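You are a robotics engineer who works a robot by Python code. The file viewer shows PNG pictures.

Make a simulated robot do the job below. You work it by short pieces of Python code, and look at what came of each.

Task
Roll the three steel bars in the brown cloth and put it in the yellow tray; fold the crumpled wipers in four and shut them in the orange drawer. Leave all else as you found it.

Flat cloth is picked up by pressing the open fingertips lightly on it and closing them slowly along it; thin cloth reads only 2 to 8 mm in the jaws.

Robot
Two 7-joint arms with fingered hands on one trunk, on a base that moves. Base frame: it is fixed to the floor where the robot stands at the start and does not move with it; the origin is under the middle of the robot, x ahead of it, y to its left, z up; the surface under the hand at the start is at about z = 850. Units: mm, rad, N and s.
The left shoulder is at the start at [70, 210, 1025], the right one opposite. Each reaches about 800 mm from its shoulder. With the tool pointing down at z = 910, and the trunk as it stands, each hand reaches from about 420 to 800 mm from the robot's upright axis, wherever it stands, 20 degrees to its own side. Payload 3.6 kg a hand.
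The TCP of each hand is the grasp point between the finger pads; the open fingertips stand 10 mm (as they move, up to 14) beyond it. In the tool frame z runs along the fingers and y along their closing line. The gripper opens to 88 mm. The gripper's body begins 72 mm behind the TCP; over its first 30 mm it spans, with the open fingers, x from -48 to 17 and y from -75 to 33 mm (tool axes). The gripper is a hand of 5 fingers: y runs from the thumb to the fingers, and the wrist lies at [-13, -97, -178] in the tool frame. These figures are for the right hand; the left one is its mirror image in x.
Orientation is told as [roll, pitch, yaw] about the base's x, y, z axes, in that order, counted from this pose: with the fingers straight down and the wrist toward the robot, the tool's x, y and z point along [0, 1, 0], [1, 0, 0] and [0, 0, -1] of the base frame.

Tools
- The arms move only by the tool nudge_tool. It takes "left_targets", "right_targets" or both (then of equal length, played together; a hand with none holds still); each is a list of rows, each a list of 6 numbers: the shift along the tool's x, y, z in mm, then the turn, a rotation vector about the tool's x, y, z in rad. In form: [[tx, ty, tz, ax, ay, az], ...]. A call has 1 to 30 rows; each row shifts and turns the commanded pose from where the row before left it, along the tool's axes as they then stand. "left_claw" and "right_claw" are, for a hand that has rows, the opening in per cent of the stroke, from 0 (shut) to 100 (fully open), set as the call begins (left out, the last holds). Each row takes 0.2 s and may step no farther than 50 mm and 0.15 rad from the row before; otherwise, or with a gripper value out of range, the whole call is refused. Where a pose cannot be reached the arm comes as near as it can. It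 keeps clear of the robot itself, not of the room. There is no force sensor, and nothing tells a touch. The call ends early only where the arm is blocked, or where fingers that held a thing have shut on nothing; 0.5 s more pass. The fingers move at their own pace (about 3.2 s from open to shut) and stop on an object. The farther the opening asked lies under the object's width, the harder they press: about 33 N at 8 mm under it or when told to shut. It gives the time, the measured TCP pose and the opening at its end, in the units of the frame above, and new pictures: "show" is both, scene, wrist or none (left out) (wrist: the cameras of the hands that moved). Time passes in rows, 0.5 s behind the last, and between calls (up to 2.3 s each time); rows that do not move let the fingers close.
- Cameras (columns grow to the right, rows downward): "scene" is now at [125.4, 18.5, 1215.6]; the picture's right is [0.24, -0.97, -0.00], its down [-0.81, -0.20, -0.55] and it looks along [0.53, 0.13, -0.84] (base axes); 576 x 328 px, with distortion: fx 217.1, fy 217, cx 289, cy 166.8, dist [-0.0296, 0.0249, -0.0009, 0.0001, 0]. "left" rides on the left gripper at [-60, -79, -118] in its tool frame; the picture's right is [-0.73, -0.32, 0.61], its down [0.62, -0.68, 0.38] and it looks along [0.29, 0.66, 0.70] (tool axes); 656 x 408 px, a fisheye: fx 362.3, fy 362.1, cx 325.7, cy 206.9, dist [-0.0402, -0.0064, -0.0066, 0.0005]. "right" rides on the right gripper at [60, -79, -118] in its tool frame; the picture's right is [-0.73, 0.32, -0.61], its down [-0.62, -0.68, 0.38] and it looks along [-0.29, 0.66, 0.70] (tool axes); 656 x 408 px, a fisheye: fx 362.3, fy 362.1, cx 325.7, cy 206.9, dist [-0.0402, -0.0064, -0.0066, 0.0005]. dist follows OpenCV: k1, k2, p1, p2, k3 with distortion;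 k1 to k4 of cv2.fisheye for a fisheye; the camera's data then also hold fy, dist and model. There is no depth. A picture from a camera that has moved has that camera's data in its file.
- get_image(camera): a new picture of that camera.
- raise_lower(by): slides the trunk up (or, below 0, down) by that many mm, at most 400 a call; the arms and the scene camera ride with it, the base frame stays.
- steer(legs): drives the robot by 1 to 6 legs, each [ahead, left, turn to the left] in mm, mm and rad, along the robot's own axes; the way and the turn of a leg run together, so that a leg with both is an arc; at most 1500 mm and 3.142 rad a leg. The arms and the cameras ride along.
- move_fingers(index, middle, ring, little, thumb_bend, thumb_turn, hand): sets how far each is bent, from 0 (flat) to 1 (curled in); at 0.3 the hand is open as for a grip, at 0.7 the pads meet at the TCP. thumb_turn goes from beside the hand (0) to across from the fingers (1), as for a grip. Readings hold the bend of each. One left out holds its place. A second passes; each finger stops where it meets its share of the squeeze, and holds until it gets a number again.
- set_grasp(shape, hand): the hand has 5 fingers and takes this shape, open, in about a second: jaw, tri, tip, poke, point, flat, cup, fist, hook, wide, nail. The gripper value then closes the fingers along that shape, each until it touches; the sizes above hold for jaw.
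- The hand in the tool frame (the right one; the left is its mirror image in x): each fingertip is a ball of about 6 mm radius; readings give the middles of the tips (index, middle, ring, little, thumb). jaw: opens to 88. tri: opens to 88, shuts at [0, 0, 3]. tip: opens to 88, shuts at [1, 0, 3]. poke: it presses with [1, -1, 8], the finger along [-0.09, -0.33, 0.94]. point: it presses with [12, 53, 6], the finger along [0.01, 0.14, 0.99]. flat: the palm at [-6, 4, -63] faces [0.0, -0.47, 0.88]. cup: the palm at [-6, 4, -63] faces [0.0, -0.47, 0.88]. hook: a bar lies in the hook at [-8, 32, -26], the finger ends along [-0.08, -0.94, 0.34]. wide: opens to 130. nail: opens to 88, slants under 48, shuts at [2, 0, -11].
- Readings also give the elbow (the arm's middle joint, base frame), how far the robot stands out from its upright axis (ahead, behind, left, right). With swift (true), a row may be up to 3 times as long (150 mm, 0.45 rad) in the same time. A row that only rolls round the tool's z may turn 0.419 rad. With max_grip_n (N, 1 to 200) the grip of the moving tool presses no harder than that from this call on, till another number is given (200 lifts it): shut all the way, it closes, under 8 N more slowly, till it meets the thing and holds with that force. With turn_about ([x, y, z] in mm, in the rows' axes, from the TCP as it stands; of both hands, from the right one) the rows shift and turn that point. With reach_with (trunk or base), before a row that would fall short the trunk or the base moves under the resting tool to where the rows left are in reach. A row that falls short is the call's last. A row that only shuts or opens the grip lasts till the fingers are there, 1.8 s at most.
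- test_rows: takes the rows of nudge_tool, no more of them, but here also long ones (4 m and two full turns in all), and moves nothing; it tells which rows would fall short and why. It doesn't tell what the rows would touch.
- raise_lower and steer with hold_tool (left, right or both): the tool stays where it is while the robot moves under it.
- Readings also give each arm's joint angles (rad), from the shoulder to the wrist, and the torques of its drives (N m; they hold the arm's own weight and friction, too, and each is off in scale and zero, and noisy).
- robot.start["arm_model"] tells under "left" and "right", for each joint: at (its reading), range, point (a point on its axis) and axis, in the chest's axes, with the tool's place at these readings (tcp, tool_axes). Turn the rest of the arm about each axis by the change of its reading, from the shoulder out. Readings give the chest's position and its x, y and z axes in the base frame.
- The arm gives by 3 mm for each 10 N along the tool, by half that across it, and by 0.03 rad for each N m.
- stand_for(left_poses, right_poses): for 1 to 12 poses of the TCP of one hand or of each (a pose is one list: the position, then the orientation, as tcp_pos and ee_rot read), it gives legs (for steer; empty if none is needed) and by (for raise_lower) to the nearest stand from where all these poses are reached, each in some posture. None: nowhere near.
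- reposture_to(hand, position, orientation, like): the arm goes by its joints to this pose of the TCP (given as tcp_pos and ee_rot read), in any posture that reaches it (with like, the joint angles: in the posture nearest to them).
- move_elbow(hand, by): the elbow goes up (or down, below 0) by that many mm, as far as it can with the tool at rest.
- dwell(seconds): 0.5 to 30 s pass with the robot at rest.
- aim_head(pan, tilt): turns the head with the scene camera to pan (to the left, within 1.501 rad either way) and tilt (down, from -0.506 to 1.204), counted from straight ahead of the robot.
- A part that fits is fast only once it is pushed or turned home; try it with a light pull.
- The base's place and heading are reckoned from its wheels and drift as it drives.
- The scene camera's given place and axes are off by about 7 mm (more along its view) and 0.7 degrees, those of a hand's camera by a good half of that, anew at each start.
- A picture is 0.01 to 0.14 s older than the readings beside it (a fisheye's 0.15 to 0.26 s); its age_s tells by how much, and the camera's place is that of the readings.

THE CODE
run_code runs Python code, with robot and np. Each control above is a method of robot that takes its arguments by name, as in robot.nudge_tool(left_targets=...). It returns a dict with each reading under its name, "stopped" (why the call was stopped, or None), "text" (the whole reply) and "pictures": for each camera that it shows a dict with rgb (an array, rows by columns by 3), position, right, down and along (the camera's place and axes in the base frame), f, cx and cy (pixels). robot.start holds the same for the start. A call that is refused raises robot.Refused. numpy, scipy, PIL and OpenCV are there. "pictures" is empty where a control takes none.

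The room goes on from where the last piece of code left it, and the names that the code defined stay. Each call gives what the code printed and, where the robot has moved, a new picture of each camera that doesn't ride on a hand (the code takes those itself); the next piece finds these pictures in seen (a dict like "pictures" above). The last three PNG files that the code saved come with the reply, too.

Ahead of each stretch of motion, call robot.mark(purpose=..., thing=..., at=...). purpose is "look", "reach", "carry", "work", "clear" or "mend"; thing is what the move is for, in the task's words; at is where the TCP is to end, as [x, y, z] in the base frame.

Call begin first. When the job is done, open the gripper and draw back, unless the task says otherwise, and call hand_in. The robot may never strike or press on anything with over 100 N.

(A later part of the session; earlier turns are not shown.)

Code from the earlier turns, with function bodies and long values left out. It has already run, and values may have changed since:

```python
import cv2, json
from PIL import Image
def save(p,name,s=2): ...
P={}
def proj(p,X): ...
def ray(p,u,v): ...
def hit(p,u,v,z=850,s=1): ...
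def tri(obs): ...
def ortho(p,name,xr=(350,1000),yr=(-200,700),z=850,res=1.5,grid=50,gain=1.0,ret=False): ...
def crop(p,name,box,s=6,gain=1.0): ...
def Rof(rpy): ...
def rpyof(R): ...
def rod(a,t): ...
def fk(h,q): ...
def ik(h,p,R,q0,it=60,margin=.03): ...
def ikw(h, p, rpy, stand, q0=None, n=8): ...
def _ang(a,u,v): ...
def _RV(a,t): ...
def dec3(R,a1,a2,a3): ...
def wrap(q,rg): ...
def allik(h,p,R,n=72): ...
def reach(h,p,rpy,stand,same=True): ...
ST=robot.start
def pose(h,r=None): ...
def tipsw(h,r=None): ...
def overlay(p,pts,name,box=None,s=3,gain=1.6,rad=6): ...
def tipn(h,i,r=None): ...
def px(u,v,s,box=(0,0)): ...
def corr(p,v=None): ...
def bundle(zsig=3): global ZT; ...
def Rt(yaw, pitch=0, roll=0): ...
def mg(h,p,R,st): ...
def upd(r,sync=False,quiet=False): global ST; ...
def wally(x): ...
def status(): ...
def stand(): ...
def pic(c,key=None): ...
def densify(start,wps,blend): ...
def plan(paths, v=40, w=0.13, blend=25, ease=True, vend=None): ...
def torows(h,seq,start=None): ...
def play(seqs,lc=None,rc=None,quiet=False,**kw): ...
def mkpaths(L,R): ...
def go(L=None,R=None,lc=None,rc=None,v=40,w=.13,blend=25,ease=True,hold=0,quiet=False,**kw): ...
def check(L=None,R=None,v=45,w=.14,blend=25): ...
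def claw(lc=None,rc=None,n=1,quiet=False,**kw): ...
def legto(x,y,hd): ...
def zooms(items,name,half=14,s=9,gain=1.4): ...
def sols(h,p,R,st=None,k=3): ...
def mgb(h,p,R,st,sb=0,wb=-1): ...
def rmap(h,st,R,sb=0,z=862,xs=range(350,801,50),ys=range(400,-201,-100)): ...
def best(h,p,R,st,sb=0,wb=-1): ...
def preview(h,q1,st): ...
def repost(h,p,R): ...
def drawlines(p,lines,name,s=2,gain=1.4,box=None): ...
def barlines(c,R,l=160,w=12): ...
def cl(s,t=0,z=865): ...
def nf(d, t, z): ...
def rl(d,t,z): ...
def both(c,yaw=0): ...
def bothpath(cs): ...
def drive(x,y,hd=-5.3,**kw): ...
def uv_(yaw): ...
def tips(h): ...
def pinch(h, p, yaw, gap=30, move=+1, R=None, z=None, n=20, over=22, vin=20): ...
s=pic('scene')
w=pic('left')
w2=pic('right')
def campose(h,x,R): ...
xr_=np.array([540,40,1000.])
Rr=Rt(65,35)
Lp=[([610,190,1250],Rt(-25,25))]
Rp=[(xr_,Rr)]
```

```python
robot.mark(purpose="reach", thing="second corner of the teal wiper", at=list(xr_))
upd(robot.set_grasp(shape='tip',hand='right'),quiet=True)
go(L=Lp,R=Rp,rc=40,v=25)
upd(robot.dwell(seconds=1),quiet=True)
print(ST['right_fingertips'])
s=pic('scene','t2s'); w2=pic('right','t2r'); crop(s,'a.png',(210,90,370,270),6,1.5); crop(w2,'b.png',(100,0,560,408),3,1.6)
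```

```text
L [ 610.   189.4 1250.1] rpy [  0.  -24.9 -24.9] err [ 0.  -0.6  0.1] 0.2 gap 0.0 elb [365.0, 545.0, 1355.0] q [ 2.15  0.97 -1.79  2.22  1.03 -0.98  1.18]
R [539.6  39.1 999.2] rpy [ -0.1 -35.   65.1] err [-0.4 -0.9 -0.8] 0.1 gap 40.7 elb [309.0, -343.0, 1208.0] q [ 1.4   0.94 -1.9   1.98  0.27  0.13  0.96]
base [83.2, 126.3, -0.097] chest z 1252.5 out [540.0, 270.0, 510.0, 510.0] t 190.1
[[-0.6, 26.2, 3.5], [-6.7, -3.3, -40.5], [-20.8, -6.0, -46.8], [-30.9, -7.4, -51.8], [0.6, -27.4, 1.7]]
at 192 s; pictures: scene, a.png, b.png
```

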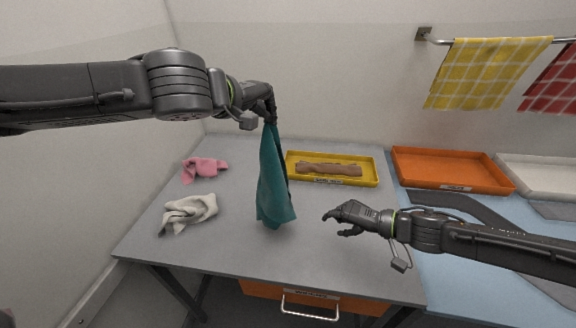

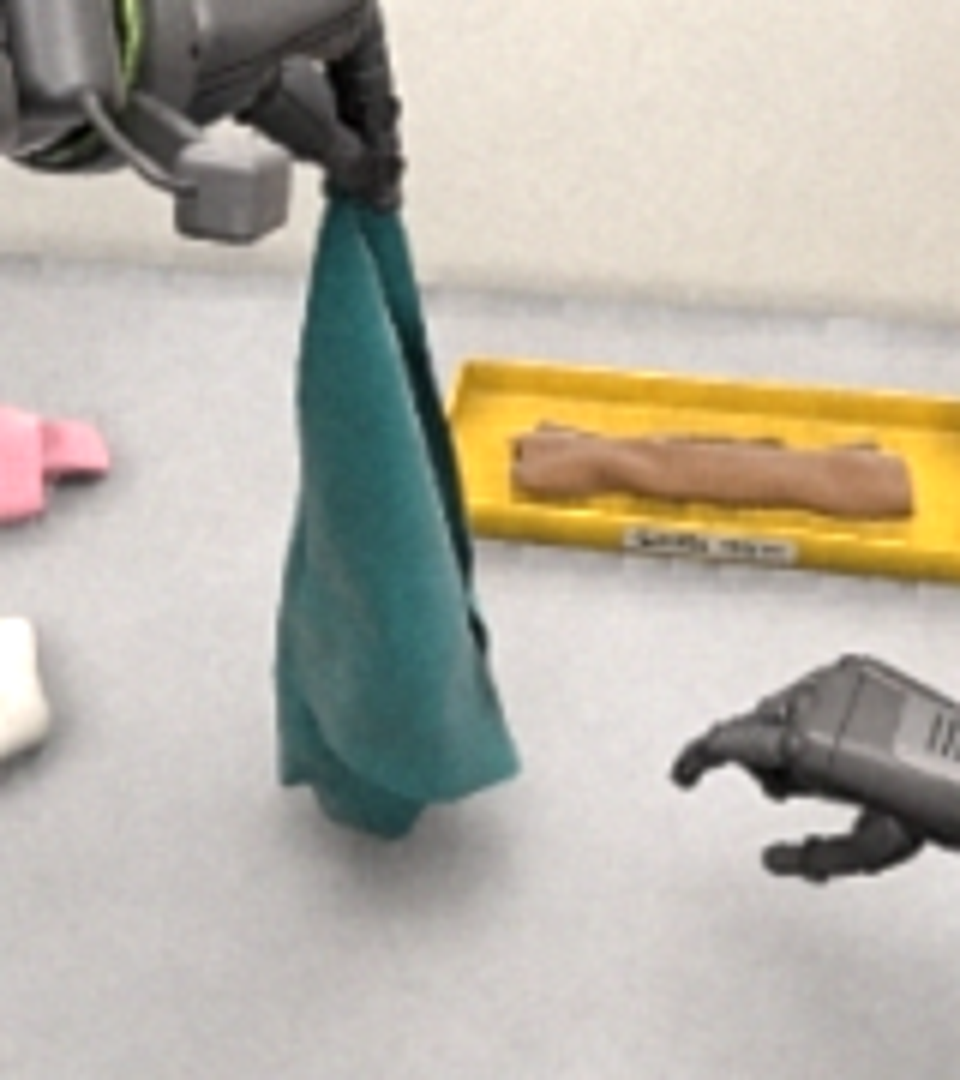

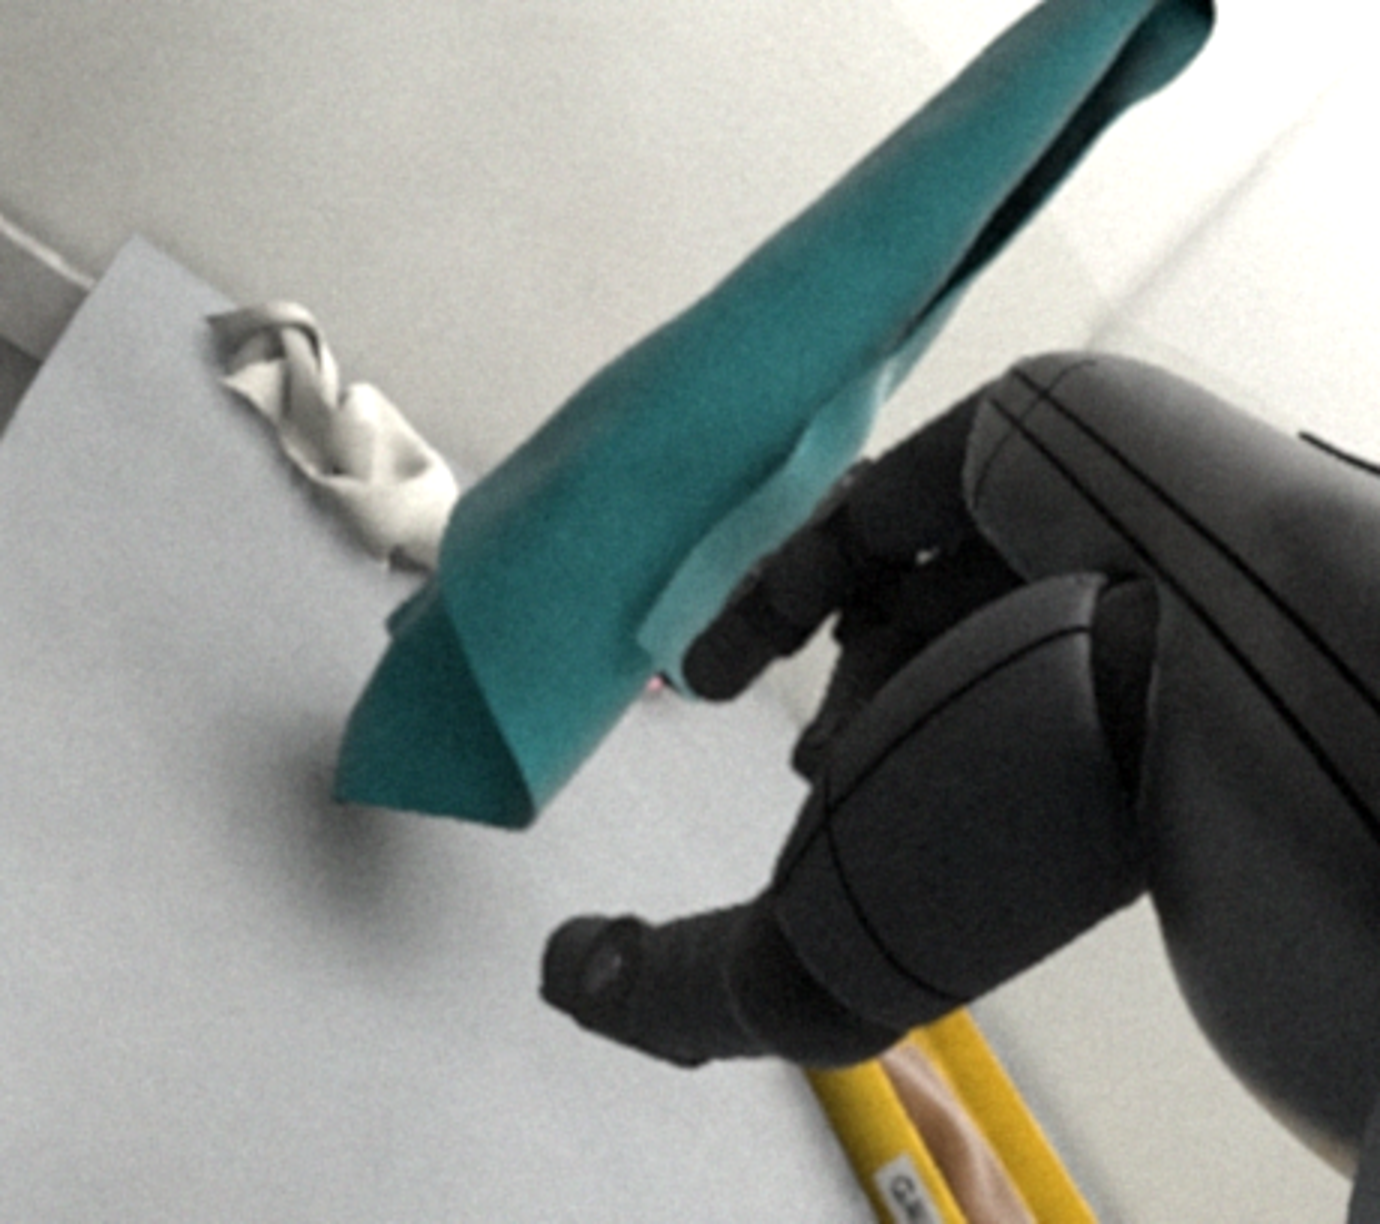

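```python
def view(p,target,name=None,f=900,W=700,H=1000,gain=1.6):
    a=np.array(target,float)-p['position']; a/=np.linalg.norm(a); r=np.cross(a,[0,0,1.]); r/=np.linalg.norm(r); d=np.cross(a,r)
    U,V=np.meshgrid((np.arange(W)-W/2)/f,(np.arange(H)-H/2)/f)
    X=p['position']+500*(a+U[...,None]*r+V[...,None]*d); uv=proj(p,X).astype(np.float32)
    im=cv2.remap(p['rgb'],uv[...,0],uv[...,1],cv2.INTER_CUBIC); im=np.clip(im*float(gain),0,255).astype(np.uint8)
    q=dict(position=p['position'],right=r,down=d,along=a,f=f,fy=f,cx=W/2,cy=H/2,dist=np.zeros(5),model='radial',rgb=im,gain=1)
    if name: Image.fromarray(im).save(name)
    return q
def views(ps,target,name,span=420,W=600,H=1000,gain=1.7):
    qs=[view(p,target,None,f=H*np.linalg.norm(np.array(target)-p['position'])/span,W=W,H=H,gain=gain) for p in ps]
    im=np.hstack([q['rgb'] for q in qs]); Image.fromarray(im).save(name); return qs
def tv(qs,*pts):
    W=qs[0]['rgb'].shape[1]; return tri([(qs[int(u//W)],u%W,v,1) for u,v in pts])
w=pic('left','t2l')
V=views([s,w2],[610,190,1030],'a.png',span=430,W=650,H=1100,gain=2)
save(w,'b.png',2)
```

```text
at 192 s; pictures: a.png, b.png
```

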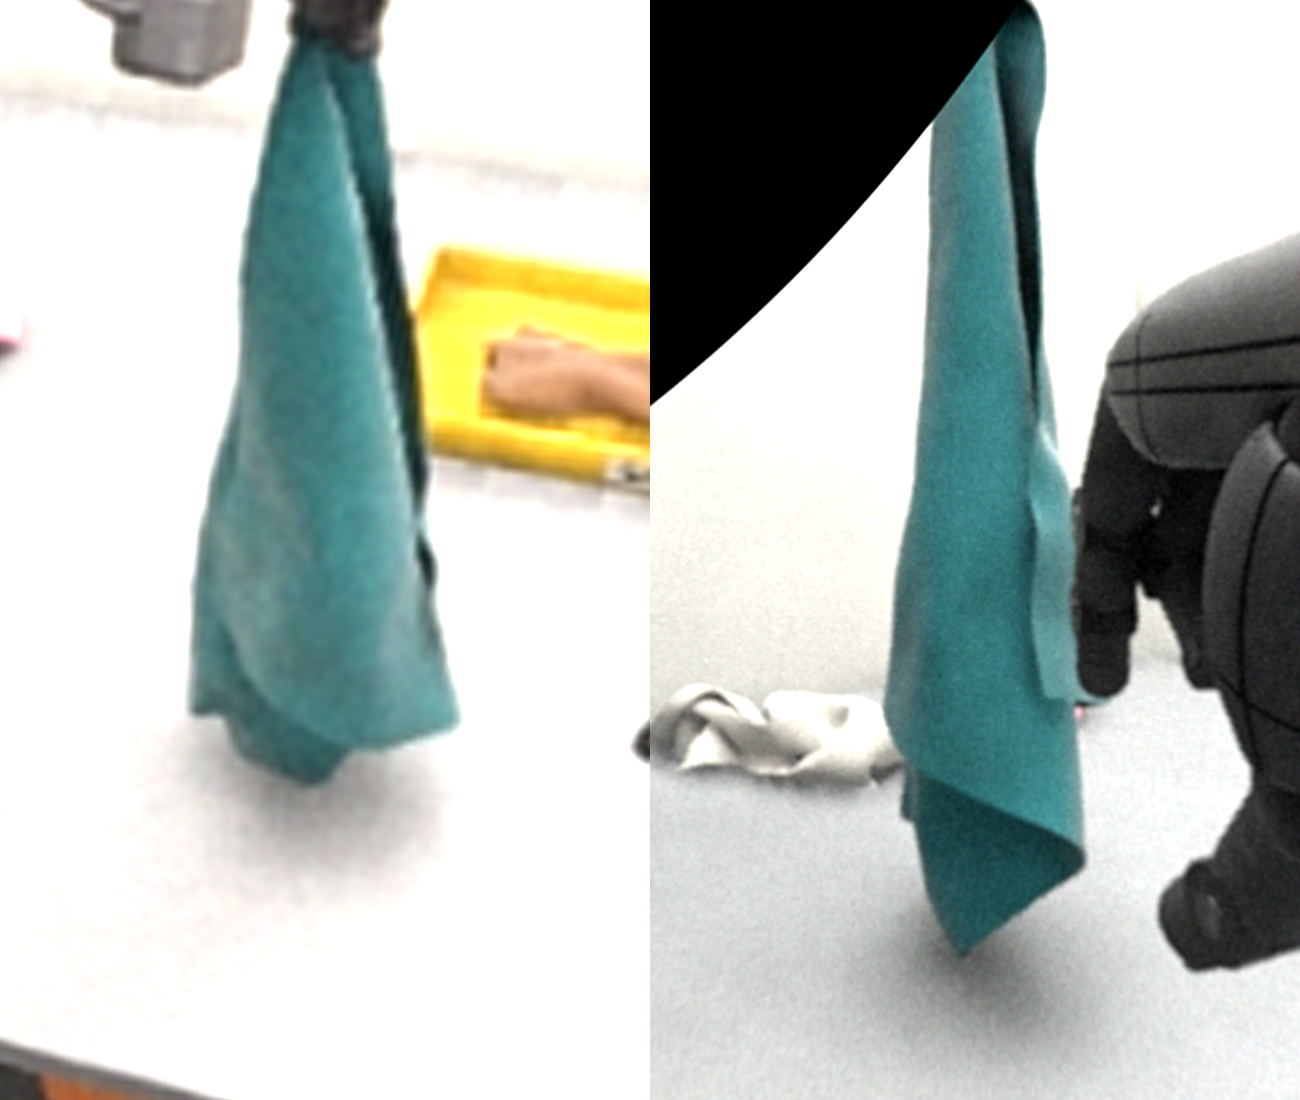

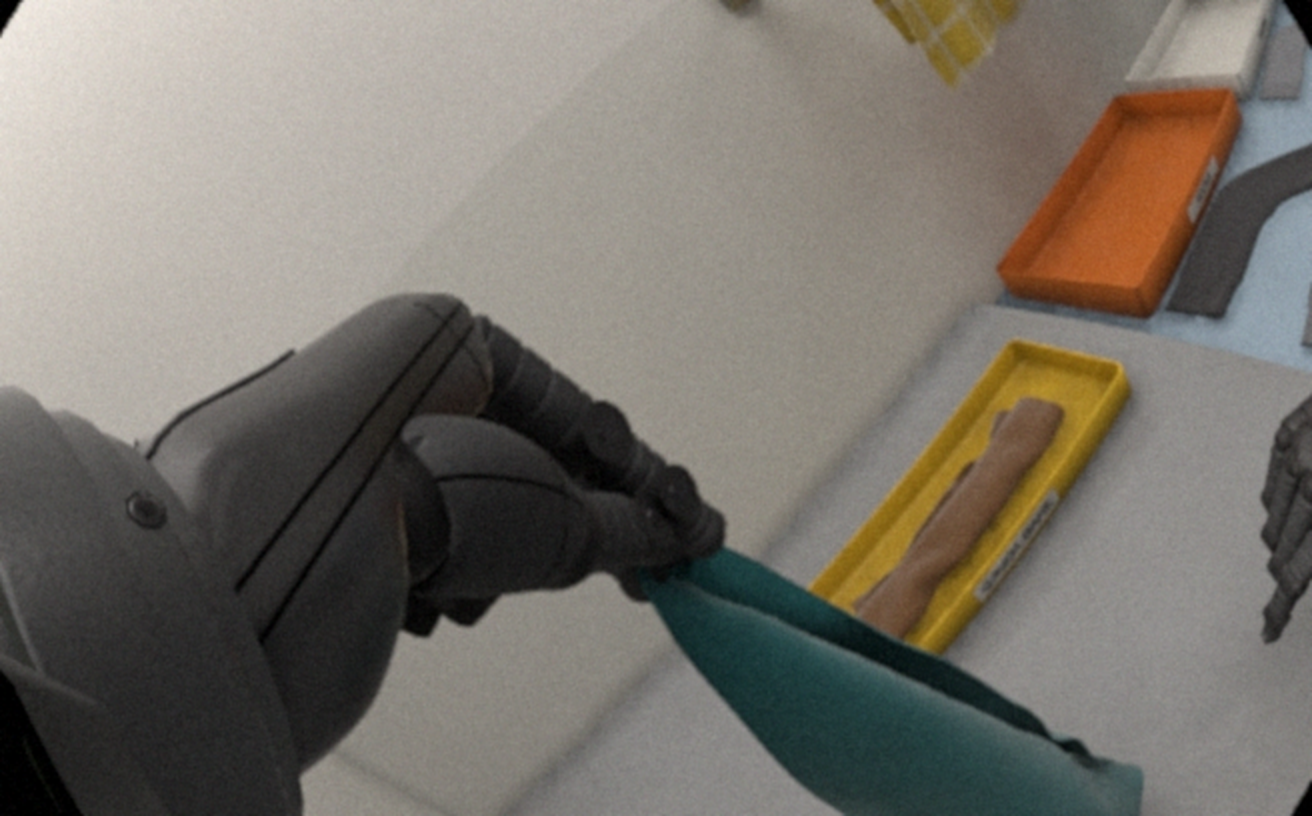

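```python
print('fold',tv(V,(458,722),(1083,860)))
print('tip',tv(V,(315,785),(962,955)))
print('B',tv(V,(437,585),(1045,697)))
print('Lfold',tv(V,(195,714),(905,818)))
def epi(q0,uv,q1,ts):
    d=ray(q0,*uv); X=np.array([q0['position']+t*d for t in ts]); return X,proj(q1,X)
X,uv=epi(V[1],(1045-650,697),V[0],range(220,340,15)); print(np.c_[X,uv].round(0))
X,uv=epi(V[1],(1045-650,697),w,range(220,340,15)); print(np.c_[X,uv*2].round(0))
crop(w,'b.png',(480,320,600,408),9,2.2); V2=views([w2],[630,165,1000],'a.png',span=200,W=1000,H=1000,gain=2.2)
```

```text
fold (array([611.9, 131. , 927.6]), [0.4, 0.4])
tip (array([607.5, 194.6, 866.2]), [0.7, 0.7])
B (array([625.2, 151.5, 984.3]), [11.6, 11.6])
Lfold (array([613.9, 251.4, 901.9]), [0.1, 0.1])
[[575. 108. 993. 518. 706.]
 [585. 119. 990. 491. 688.]
 [594. 130. 986. 465. 671.]
 [604. 141. 982. 440. 654.]
 [613. 152. 979. 416. 638.]
 [623. 163. 975. 393. 623.]
 [633. 174. 972. 371. 607.]
 [642. 185. 968. 349. 593.]]
[[ 575.  108.  993. 1191.  723.]
 [ 585.  119.  990. 1166.  738.]
 [ 594.  130.  986. 1140.  752.]
 [ 604.  141.  982. 1115.  766.]
 [ 613.  152.  979. 1090.  778.]
 [ 623.  163.  975. 1065.  790.]
 [ 633.  174.  972. 1041.  800.]
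 [ 642.  185.  968. 1018.  810.]]
at 192 s; pictures: b.png, a.png
```

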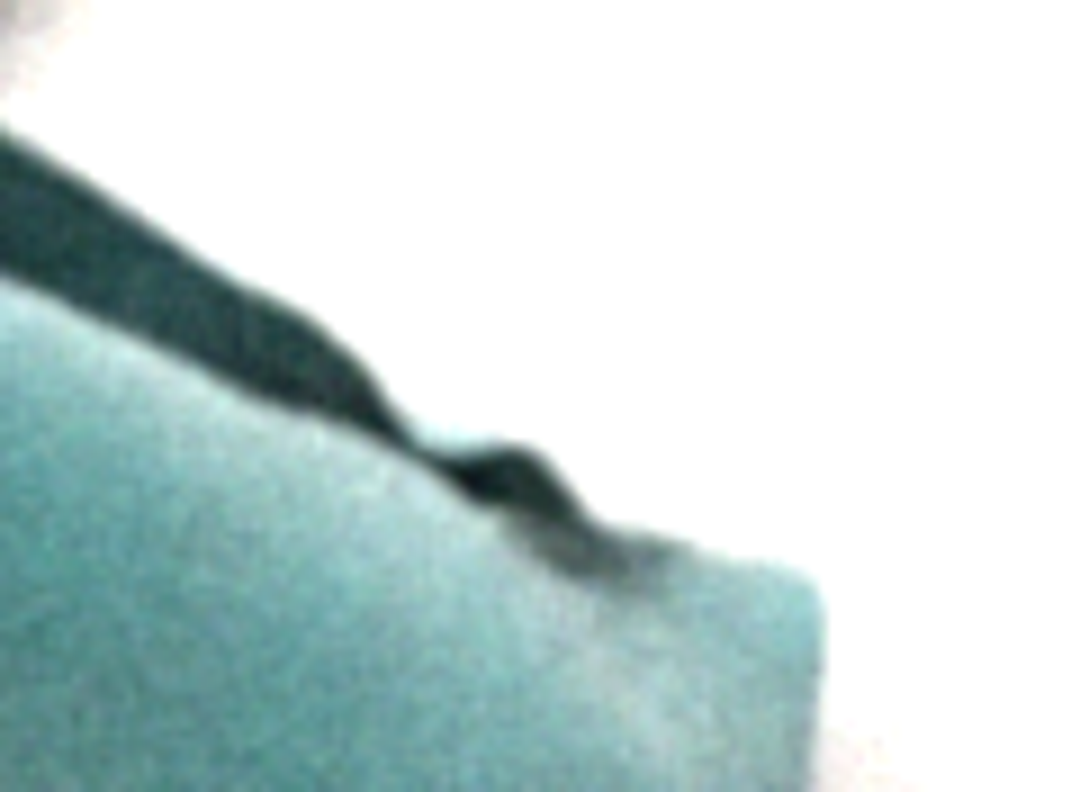

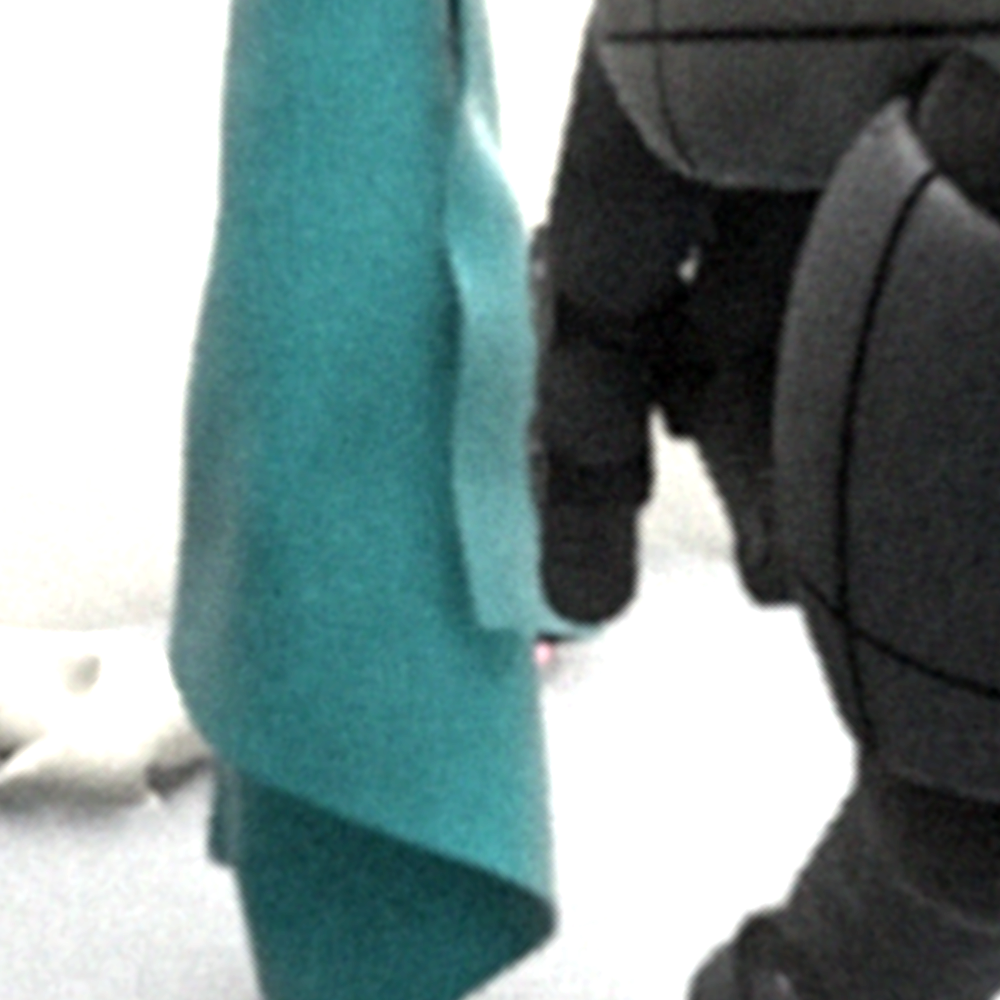

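```python
def curve3(qs,A,B):
    # A: points in one view, B: polyline in another; returns 3-D points
    W=qs[0]['rgb'].shape[1]; B=np.array(B,float); Bd=np.vstack([np.linspace(B[i],B[i+1],30) for i in range(len(B)-1)]); out=[]
    for a in A:
        r=[tv(qs,a,b) for b in Bd]; i=int(np.argmin([x[1][0]+x[1][1] for x in r])); out.append(np.r_[r[i][0],r[i][1][0]])
    return np.array(out)
print(curve3(V,[(1045,70),(1035,150),(1040,250),(1042,330),(1034,430),(1035,520),(1030,620),(1045,697)],[(375,60),(385,120),(393,200),(410,300),(428,440),(430,490),(420,525),(436,570),(437,600),(440,660)]))
print(curve3(V,[(998,70),(1005,150),(1014,250),(1024,330),(1031,400),(1080,750),(1083,860)],[(325,50),(345,120),(365,200),(395,380),(418,520),(445,660),(458,722)]))
```

```text
[[6.3260e+02 1.7580e+02 1.2130e+03 0.0000e+00]
 [6.2160e+02 1.6840e+02 1.1776e+03 0.0000e+00]
 [6.1760e+02 1.6080e+02 1.1387e+03 1.0000e-01]
 [6.1460e+02 1.5590e+02 1.1091e+03 1.0000e-01]
 [6.0660e+02 1.5060e+02 1.0731e+03 0.0000e+00]
 [6.0600e+02 1.4920e+02 1.0421e+03 0.0000e+00]
 [5.9860e+02 1.4290e+02 1.0088e+03 1.0000e-01]
 [6.0420e+02 1.4150e+02 9.8240e+02 0.0000e+00]]
[[6.1630e+02 1.8370e+02 1.2114e+03 1.0000e-01]
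 [6.1300e+02 1.7550e+02 1.1778e+03 1.0000e-01]
 [6.1300e+02 1.6960e+02 1.1403e+03 2.0000e-01]
 [6.1310e+02 1.6440e+02 1.1104e+03 2.0000e-01]
 [6.1320e+02 1.6030e+02 1.0849e+03 1.0000e-01]
 [6.1990e+02 1.4050e+02 9.6160e+02 2.0000e-01]
 [6.1270e+02 1.3150e+02 9.2740e+02 1.0000e-01]]
at 192 s; pictures: none, as the robot has not moved
```

```python
Rh=Rt(5,0,62); Hh=np.array([613,144,942.]); pre=Hh-55*Rh[:,2]
print(pre, mgb('right',Hh,Rh,stand()))
check(R=[(pre,Rh),(Hh,Rh)])
robot.mark(purpose="reach", thing="hem of the teal wiper", at=list(Hh))
```

```text
[617.23246743  95.62267591 967.82093595] 0.9293711083334113
every row is in reach
right fingertips at the last pose, as now bent (base frame): [[638.0, 149.0, 940.0], [613.0, 105.0, 954.0], [611.0, 92.0, 945.0], [611.0, 83.0, 939.0], [586.0, 143.0, 941.0]]
at 192 s; pictures: scene
```

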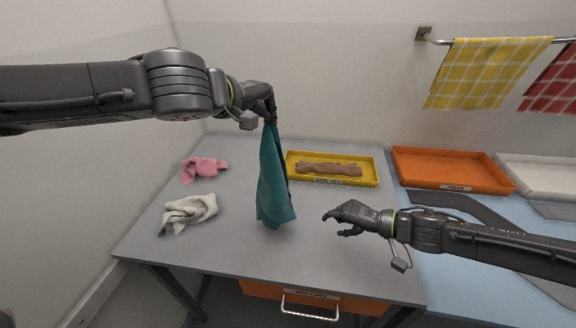

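```python
go(R=[(pre,Rh,30),(Hh-14*Rh[:,2],Rh,12)],rc=50,blend=15)
s=pic('scene'); w2=pic('right')
V=views([s,w2],[613,150,960],'a.png',span=220,W=700,H=900,gain=1.9)
print(tipsw('right').round(0)[[0,4]])
```

```text
L [ 610.3  190.1 1250. ] rpy [ -0.1 -24.9 -24.9] err [0.3 0.1 0. ] 0.2 gap 0.0 elb [365.0, 545.0, 1355.0] q [ 2.15  0.97 -1.79  2.22  1.03 -0.98  1.18]
R [613.6 131.5 947.9] rpy [61.9  0.2  5.1] err [-0.5 -0.2 -0.7] 0.2 gap 48.3 elb [355.0, -257.0, 1112.0] q [ 1.03  0.57 -1.56  1.59  0.83 -0.12  1.54]
base [83.2, 126.3, -0.097] chest z 1252.5 out [580.0, 270.0, 510.0, 420.0] t 195.2
[[644. 137. 947.]
 [582. 130. 947.]]
at 196 s; pictures: scene, a.png
```

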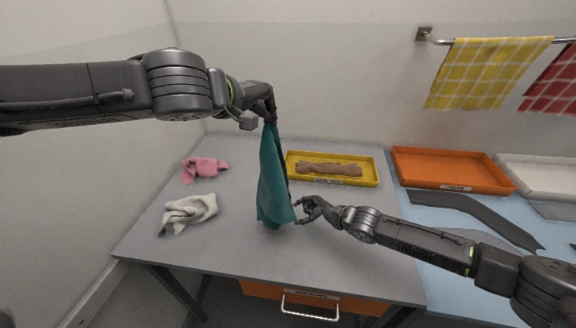

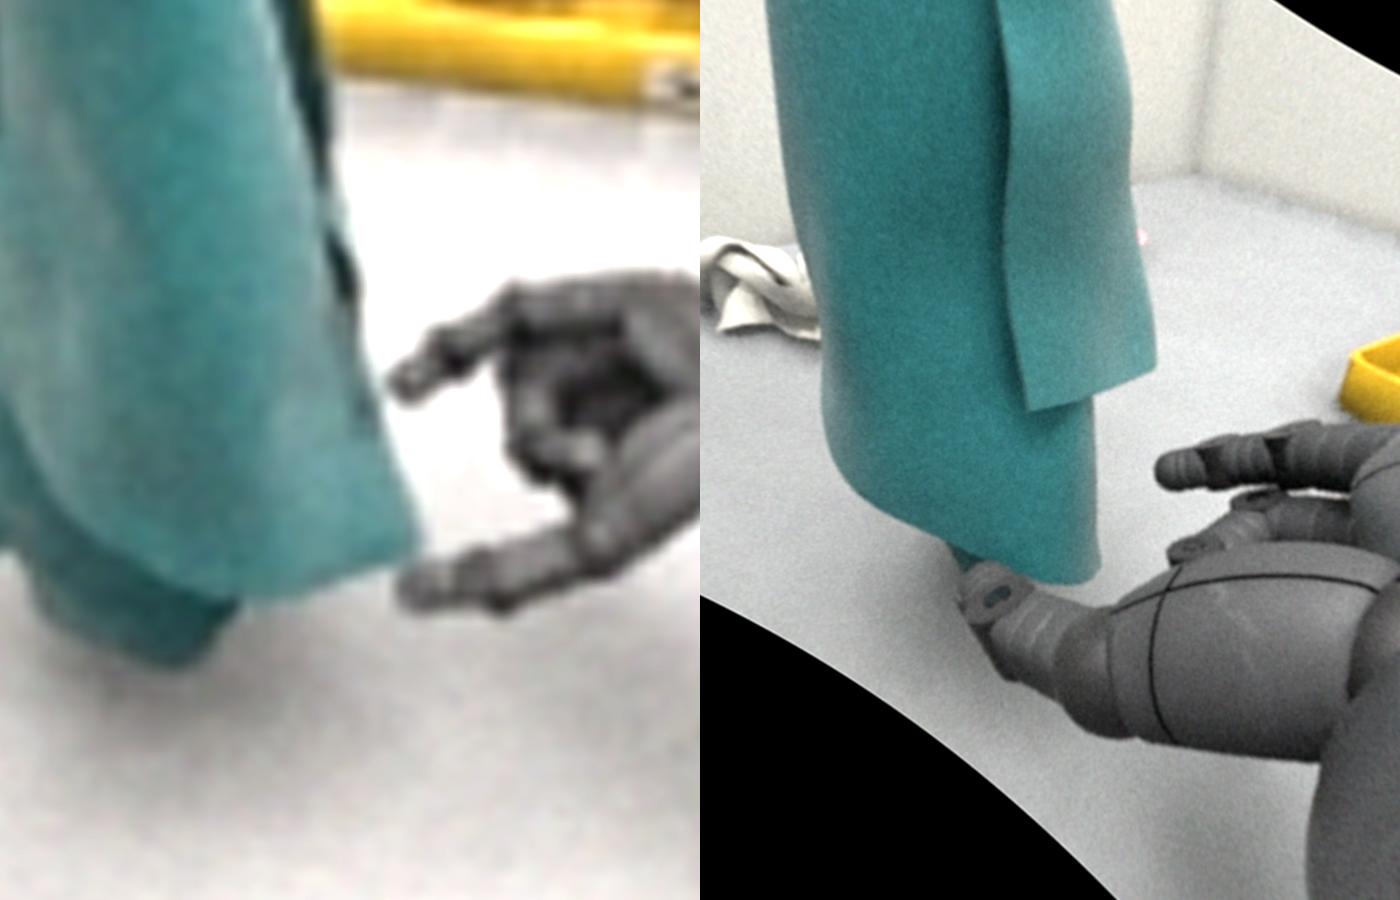

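```python
V0=views([corr(P['t2r'])],[630,165,1000],'b.png',span=200,W=1000,H=1000,gain=2.2)[0]
print('B',tri([(V0,478,627,1),(V[1],1028-700,409,1)]))
print('H',tri([(V0,553,925,1),(V[1],1098-700,572,1),(V[0],420,548,1)]))
print('G',tri([(V0,600,630,1),(V[1],1156-700,370,1)]))
```

```text
B (array([598.7, 136.8, 984.4]), [0.7, 0.7])
H (array([613.6, 132.6, 926.3]), [0.4, 3.7, 3.8])
G (array([640.2, 145.1, 975.4]), [1.1, 1.1])
at 196 s; pictures: b.png
```

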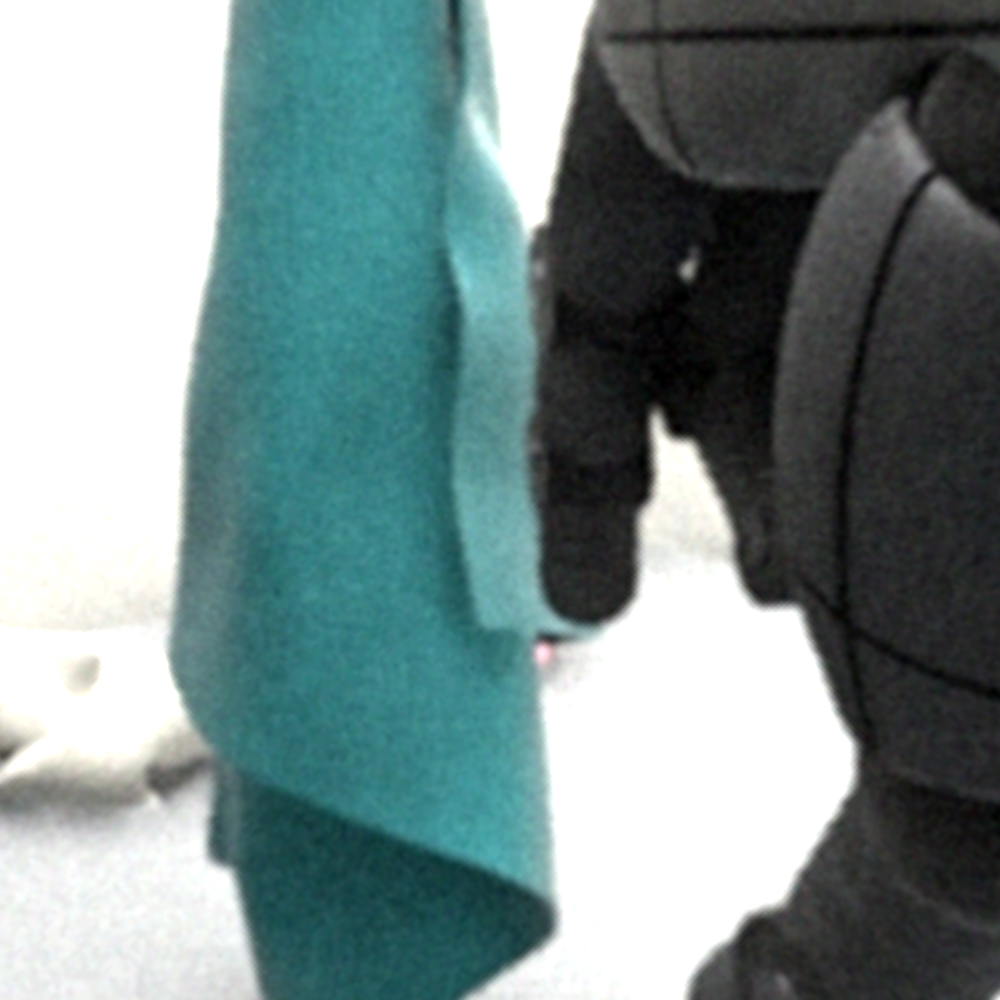

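```python
Rh=Rt(-28,0,75); Bp=np.array([643,147,992.]); pre=Bp-45*Rh[:,2]
Lp=[([610,190,1250],Rt(-20,25)),([610,190,1250],Rt(25,25))]; Rp=[([608,100,965],Rt(-2,0,65)),(pre,Rh)]
print(pre); check(L=Lp,R=Rp)
```

```text
[ 622.59363818  108.62121526 1003.64685703]
every row is in reach
left fingertips at the last pose, as now bent (base frame): [[615.0, 181.0, 1247.0], [606.0, 197.0, 1248.0], [576.0, 197.0, 1298.0], [571.0, 206.0, 1302.0], [614.0, 189.0, 1251.0]]
right fingertips at the last pose, as now bent (base frame): [[651.0, 96.0, 1003.0], [601.0, 74.0, 1007.0], [593.0, 66.0, 995.0], [589.0, 60.0, 987.0], [595.0, 125.0, 1003.0]]
at 196 s; pictures: scene
```

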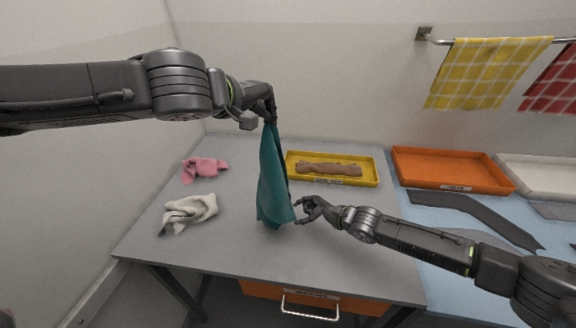

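```python
robot.mark(purpose="reach", thing="second corner of the teal wiper", at=list(Bp))
go(L=Lp,R=Rp,rc=18,v=14,w=.07,hold=5)
s=pic('scene','t3s'); w2=pic('right','t3r'); w=pic('left')
V=views([s,w2],[643,147,990],'a.png',span=220,W=700,H=900,gain=1.9); save(w,'b.png',2)
print(tipsw('right').round(0)[[0,4]])
```

```text
L [ 609.5  189.3 1250.1] rpy [ -0.1 -24.8  24.9] err [-0.5 -0.7  0.1] 0.3 gap 0.0 elb [351.0, 374.0, 1501.0] q [ 2.6   0.29 -2.27  2.05  1.35 -1.41  2.09]
R [ 621.8  108.2 1003.4] rpy [ 74.8   0.1 -27.8] err [-0.8 -0.4 -0.2] 0.3 gap 18.6 elb [227.0, -175.0, 972.0] q [ 0.27  0.3  -0.7   1.9  -0.08 -0.6   1.89]
base [83.2, 126.3, -0.097] chest z 1253.6 out [560.0, 270.0, 340.0, 350.0] t 200.0
[[ 637.  104. 1003.]
 [ 608.  117. 1002.]]
at 200 s; pictures: scene, a.png, b.png
```

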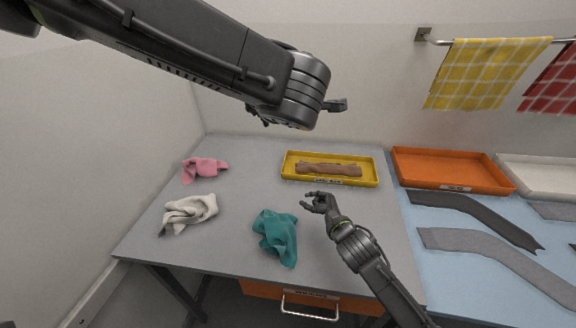

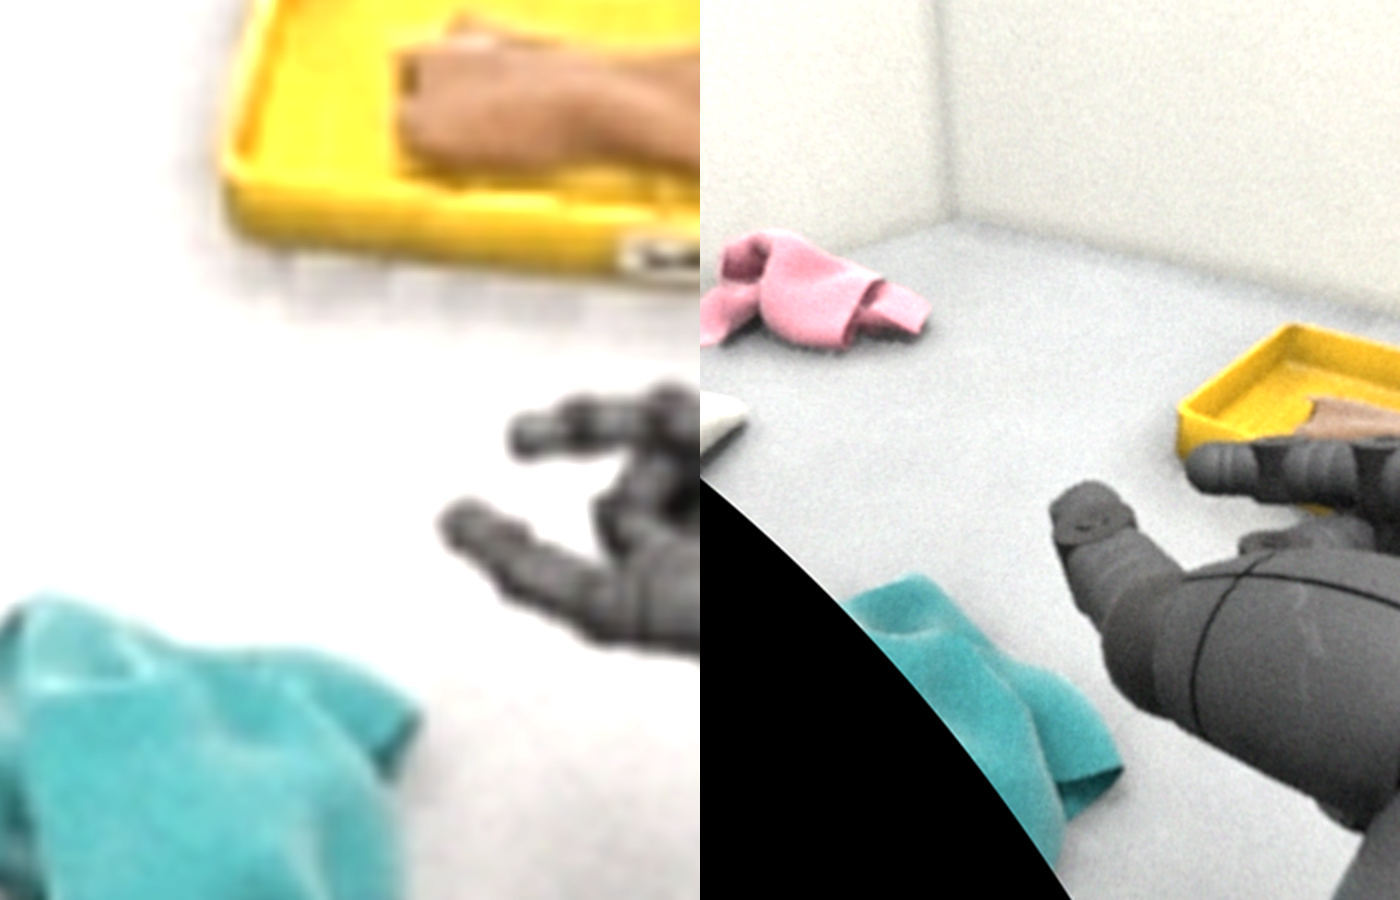

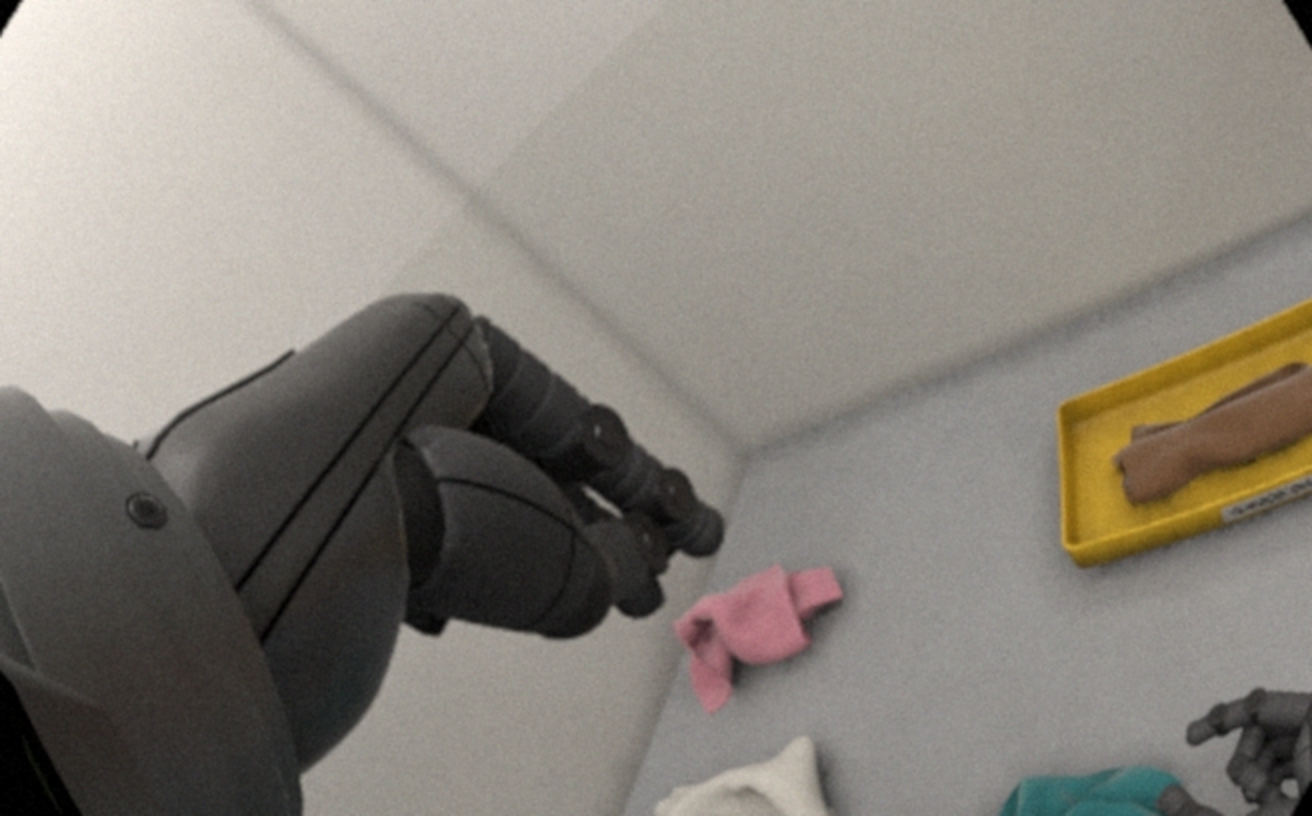

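```python
print(tips('left'))
ortho(s,'a.png',xr=(440,740),yr=(50,330),z=862,res=4,grid=20,gain=1.5); crop(s,'b.png',(240,195,315,280),12,1.6)
```

```text
[[-8.7, 0.7, 3.0], [8.9, -4.8, -1.9], [0.0, 5.9, -2.1]]
at 200 s; pictures: a.png, b.png
```

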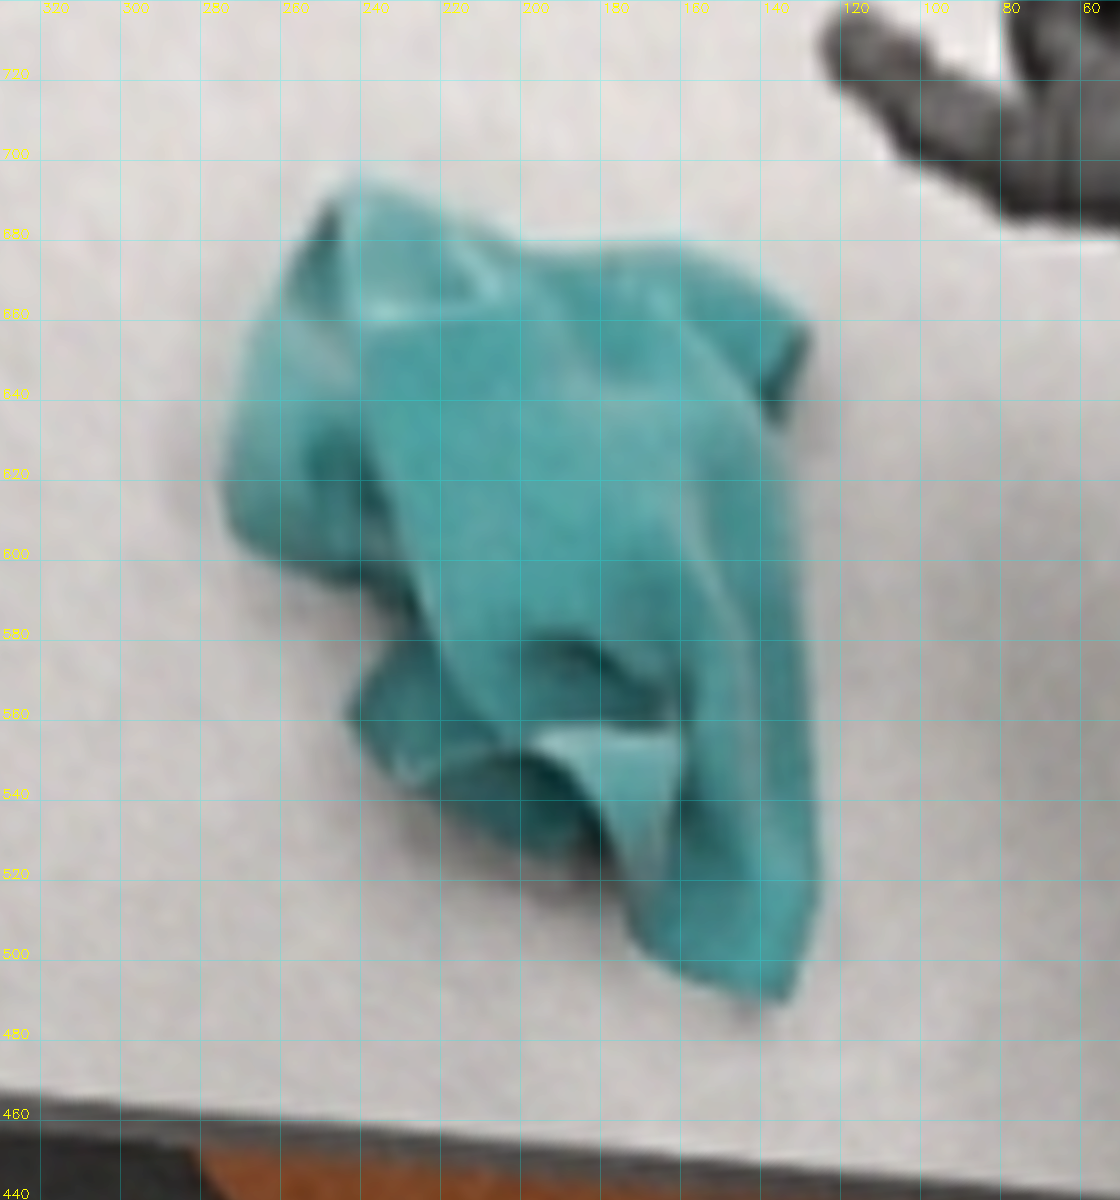

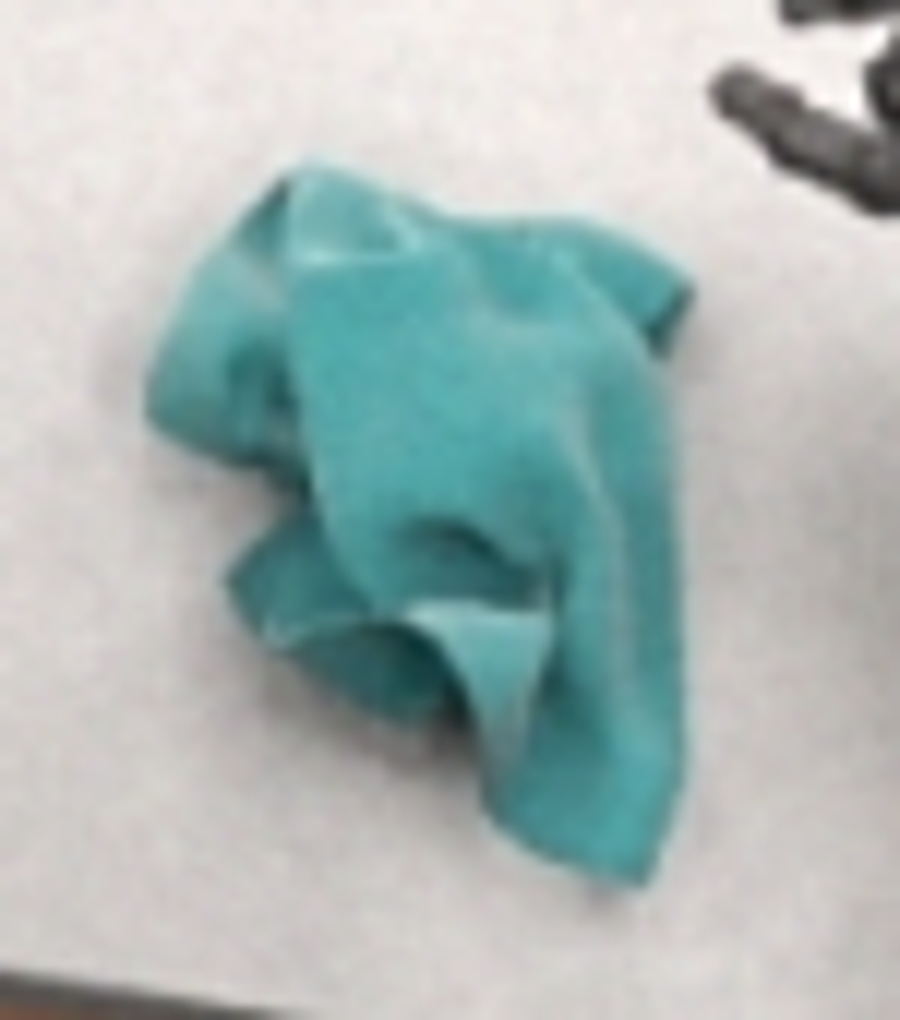

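```python
robot.mark(purpose="mend", thing="corner of the teal wiper", at=[508,141,859])
Lp=[([600,280,1120],Rt(-20,20)),([560,330,975],Rt(-35,0))]; Rp=[([560,80,985],Rt(0,0,35)),([500,115,935],Rt(25,0))]
check(L=Lp,R=Rp)
claw(lc=30,quiet=True)
upd(robot.set_grasp(shape='tip',hand='left'),quiet=True)
go(L=Lp,R=Rp,lc=30,rc=30,v=35)
s=pic('scene'); w2=pic('right'); w=pic('left'); save(w,'a.png',2); save(w2,'b.png',2)
ortho(w,'c.png',xr=(460,720),yr=(70,330),z=862,res=4,grid=20,gain=1.6);
```

```text
every row is in reach
left fingertips at the last pose, as now bent (base frame): [[555.0, 322.0, 972.0], [561.0, 340.0, 977.0], [567.0, 350.0, 1026.0], [572.0, 358.0, 1031.0], [564.0, 326.0, 977.0]]
right fingertips at the last pose, as now bent (base frame): [[513.0, 121.0, 932.0], [500.0, 107.0, 975.0], [503.0, 93.0, 981.0], [506.0, 85.0, 987.0], [485.0, 108.0, 933.0]]
L [559.9 330.  974.9] rpy [ -0.1   0.  -35. ] err [-0.1  0.  -0.1] 0.1 gap 29.9 elb [307.0, 603.0, 1257.0] q [ 1.76  1.3  -2.14  2.16  1.03 -0.64  0.58]
R [500.  115.2 934.6] rpy [ 0.1  0.1 25.1] err [ 0.   0.2 -0.4] 0.2 gap 30.1 elb [369.0, -227.0, 1105.0] q [ 1.02  0.46 -1.51  2.09  0.48 -1.34  1.11]
base [83.2, 126.3, -0.097] chest z 1252.7 out [500.0, 270.0, 570.0, 380.0] t 206.7
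at 207 s; pictures: scene, a.png, b.png, c.png
```

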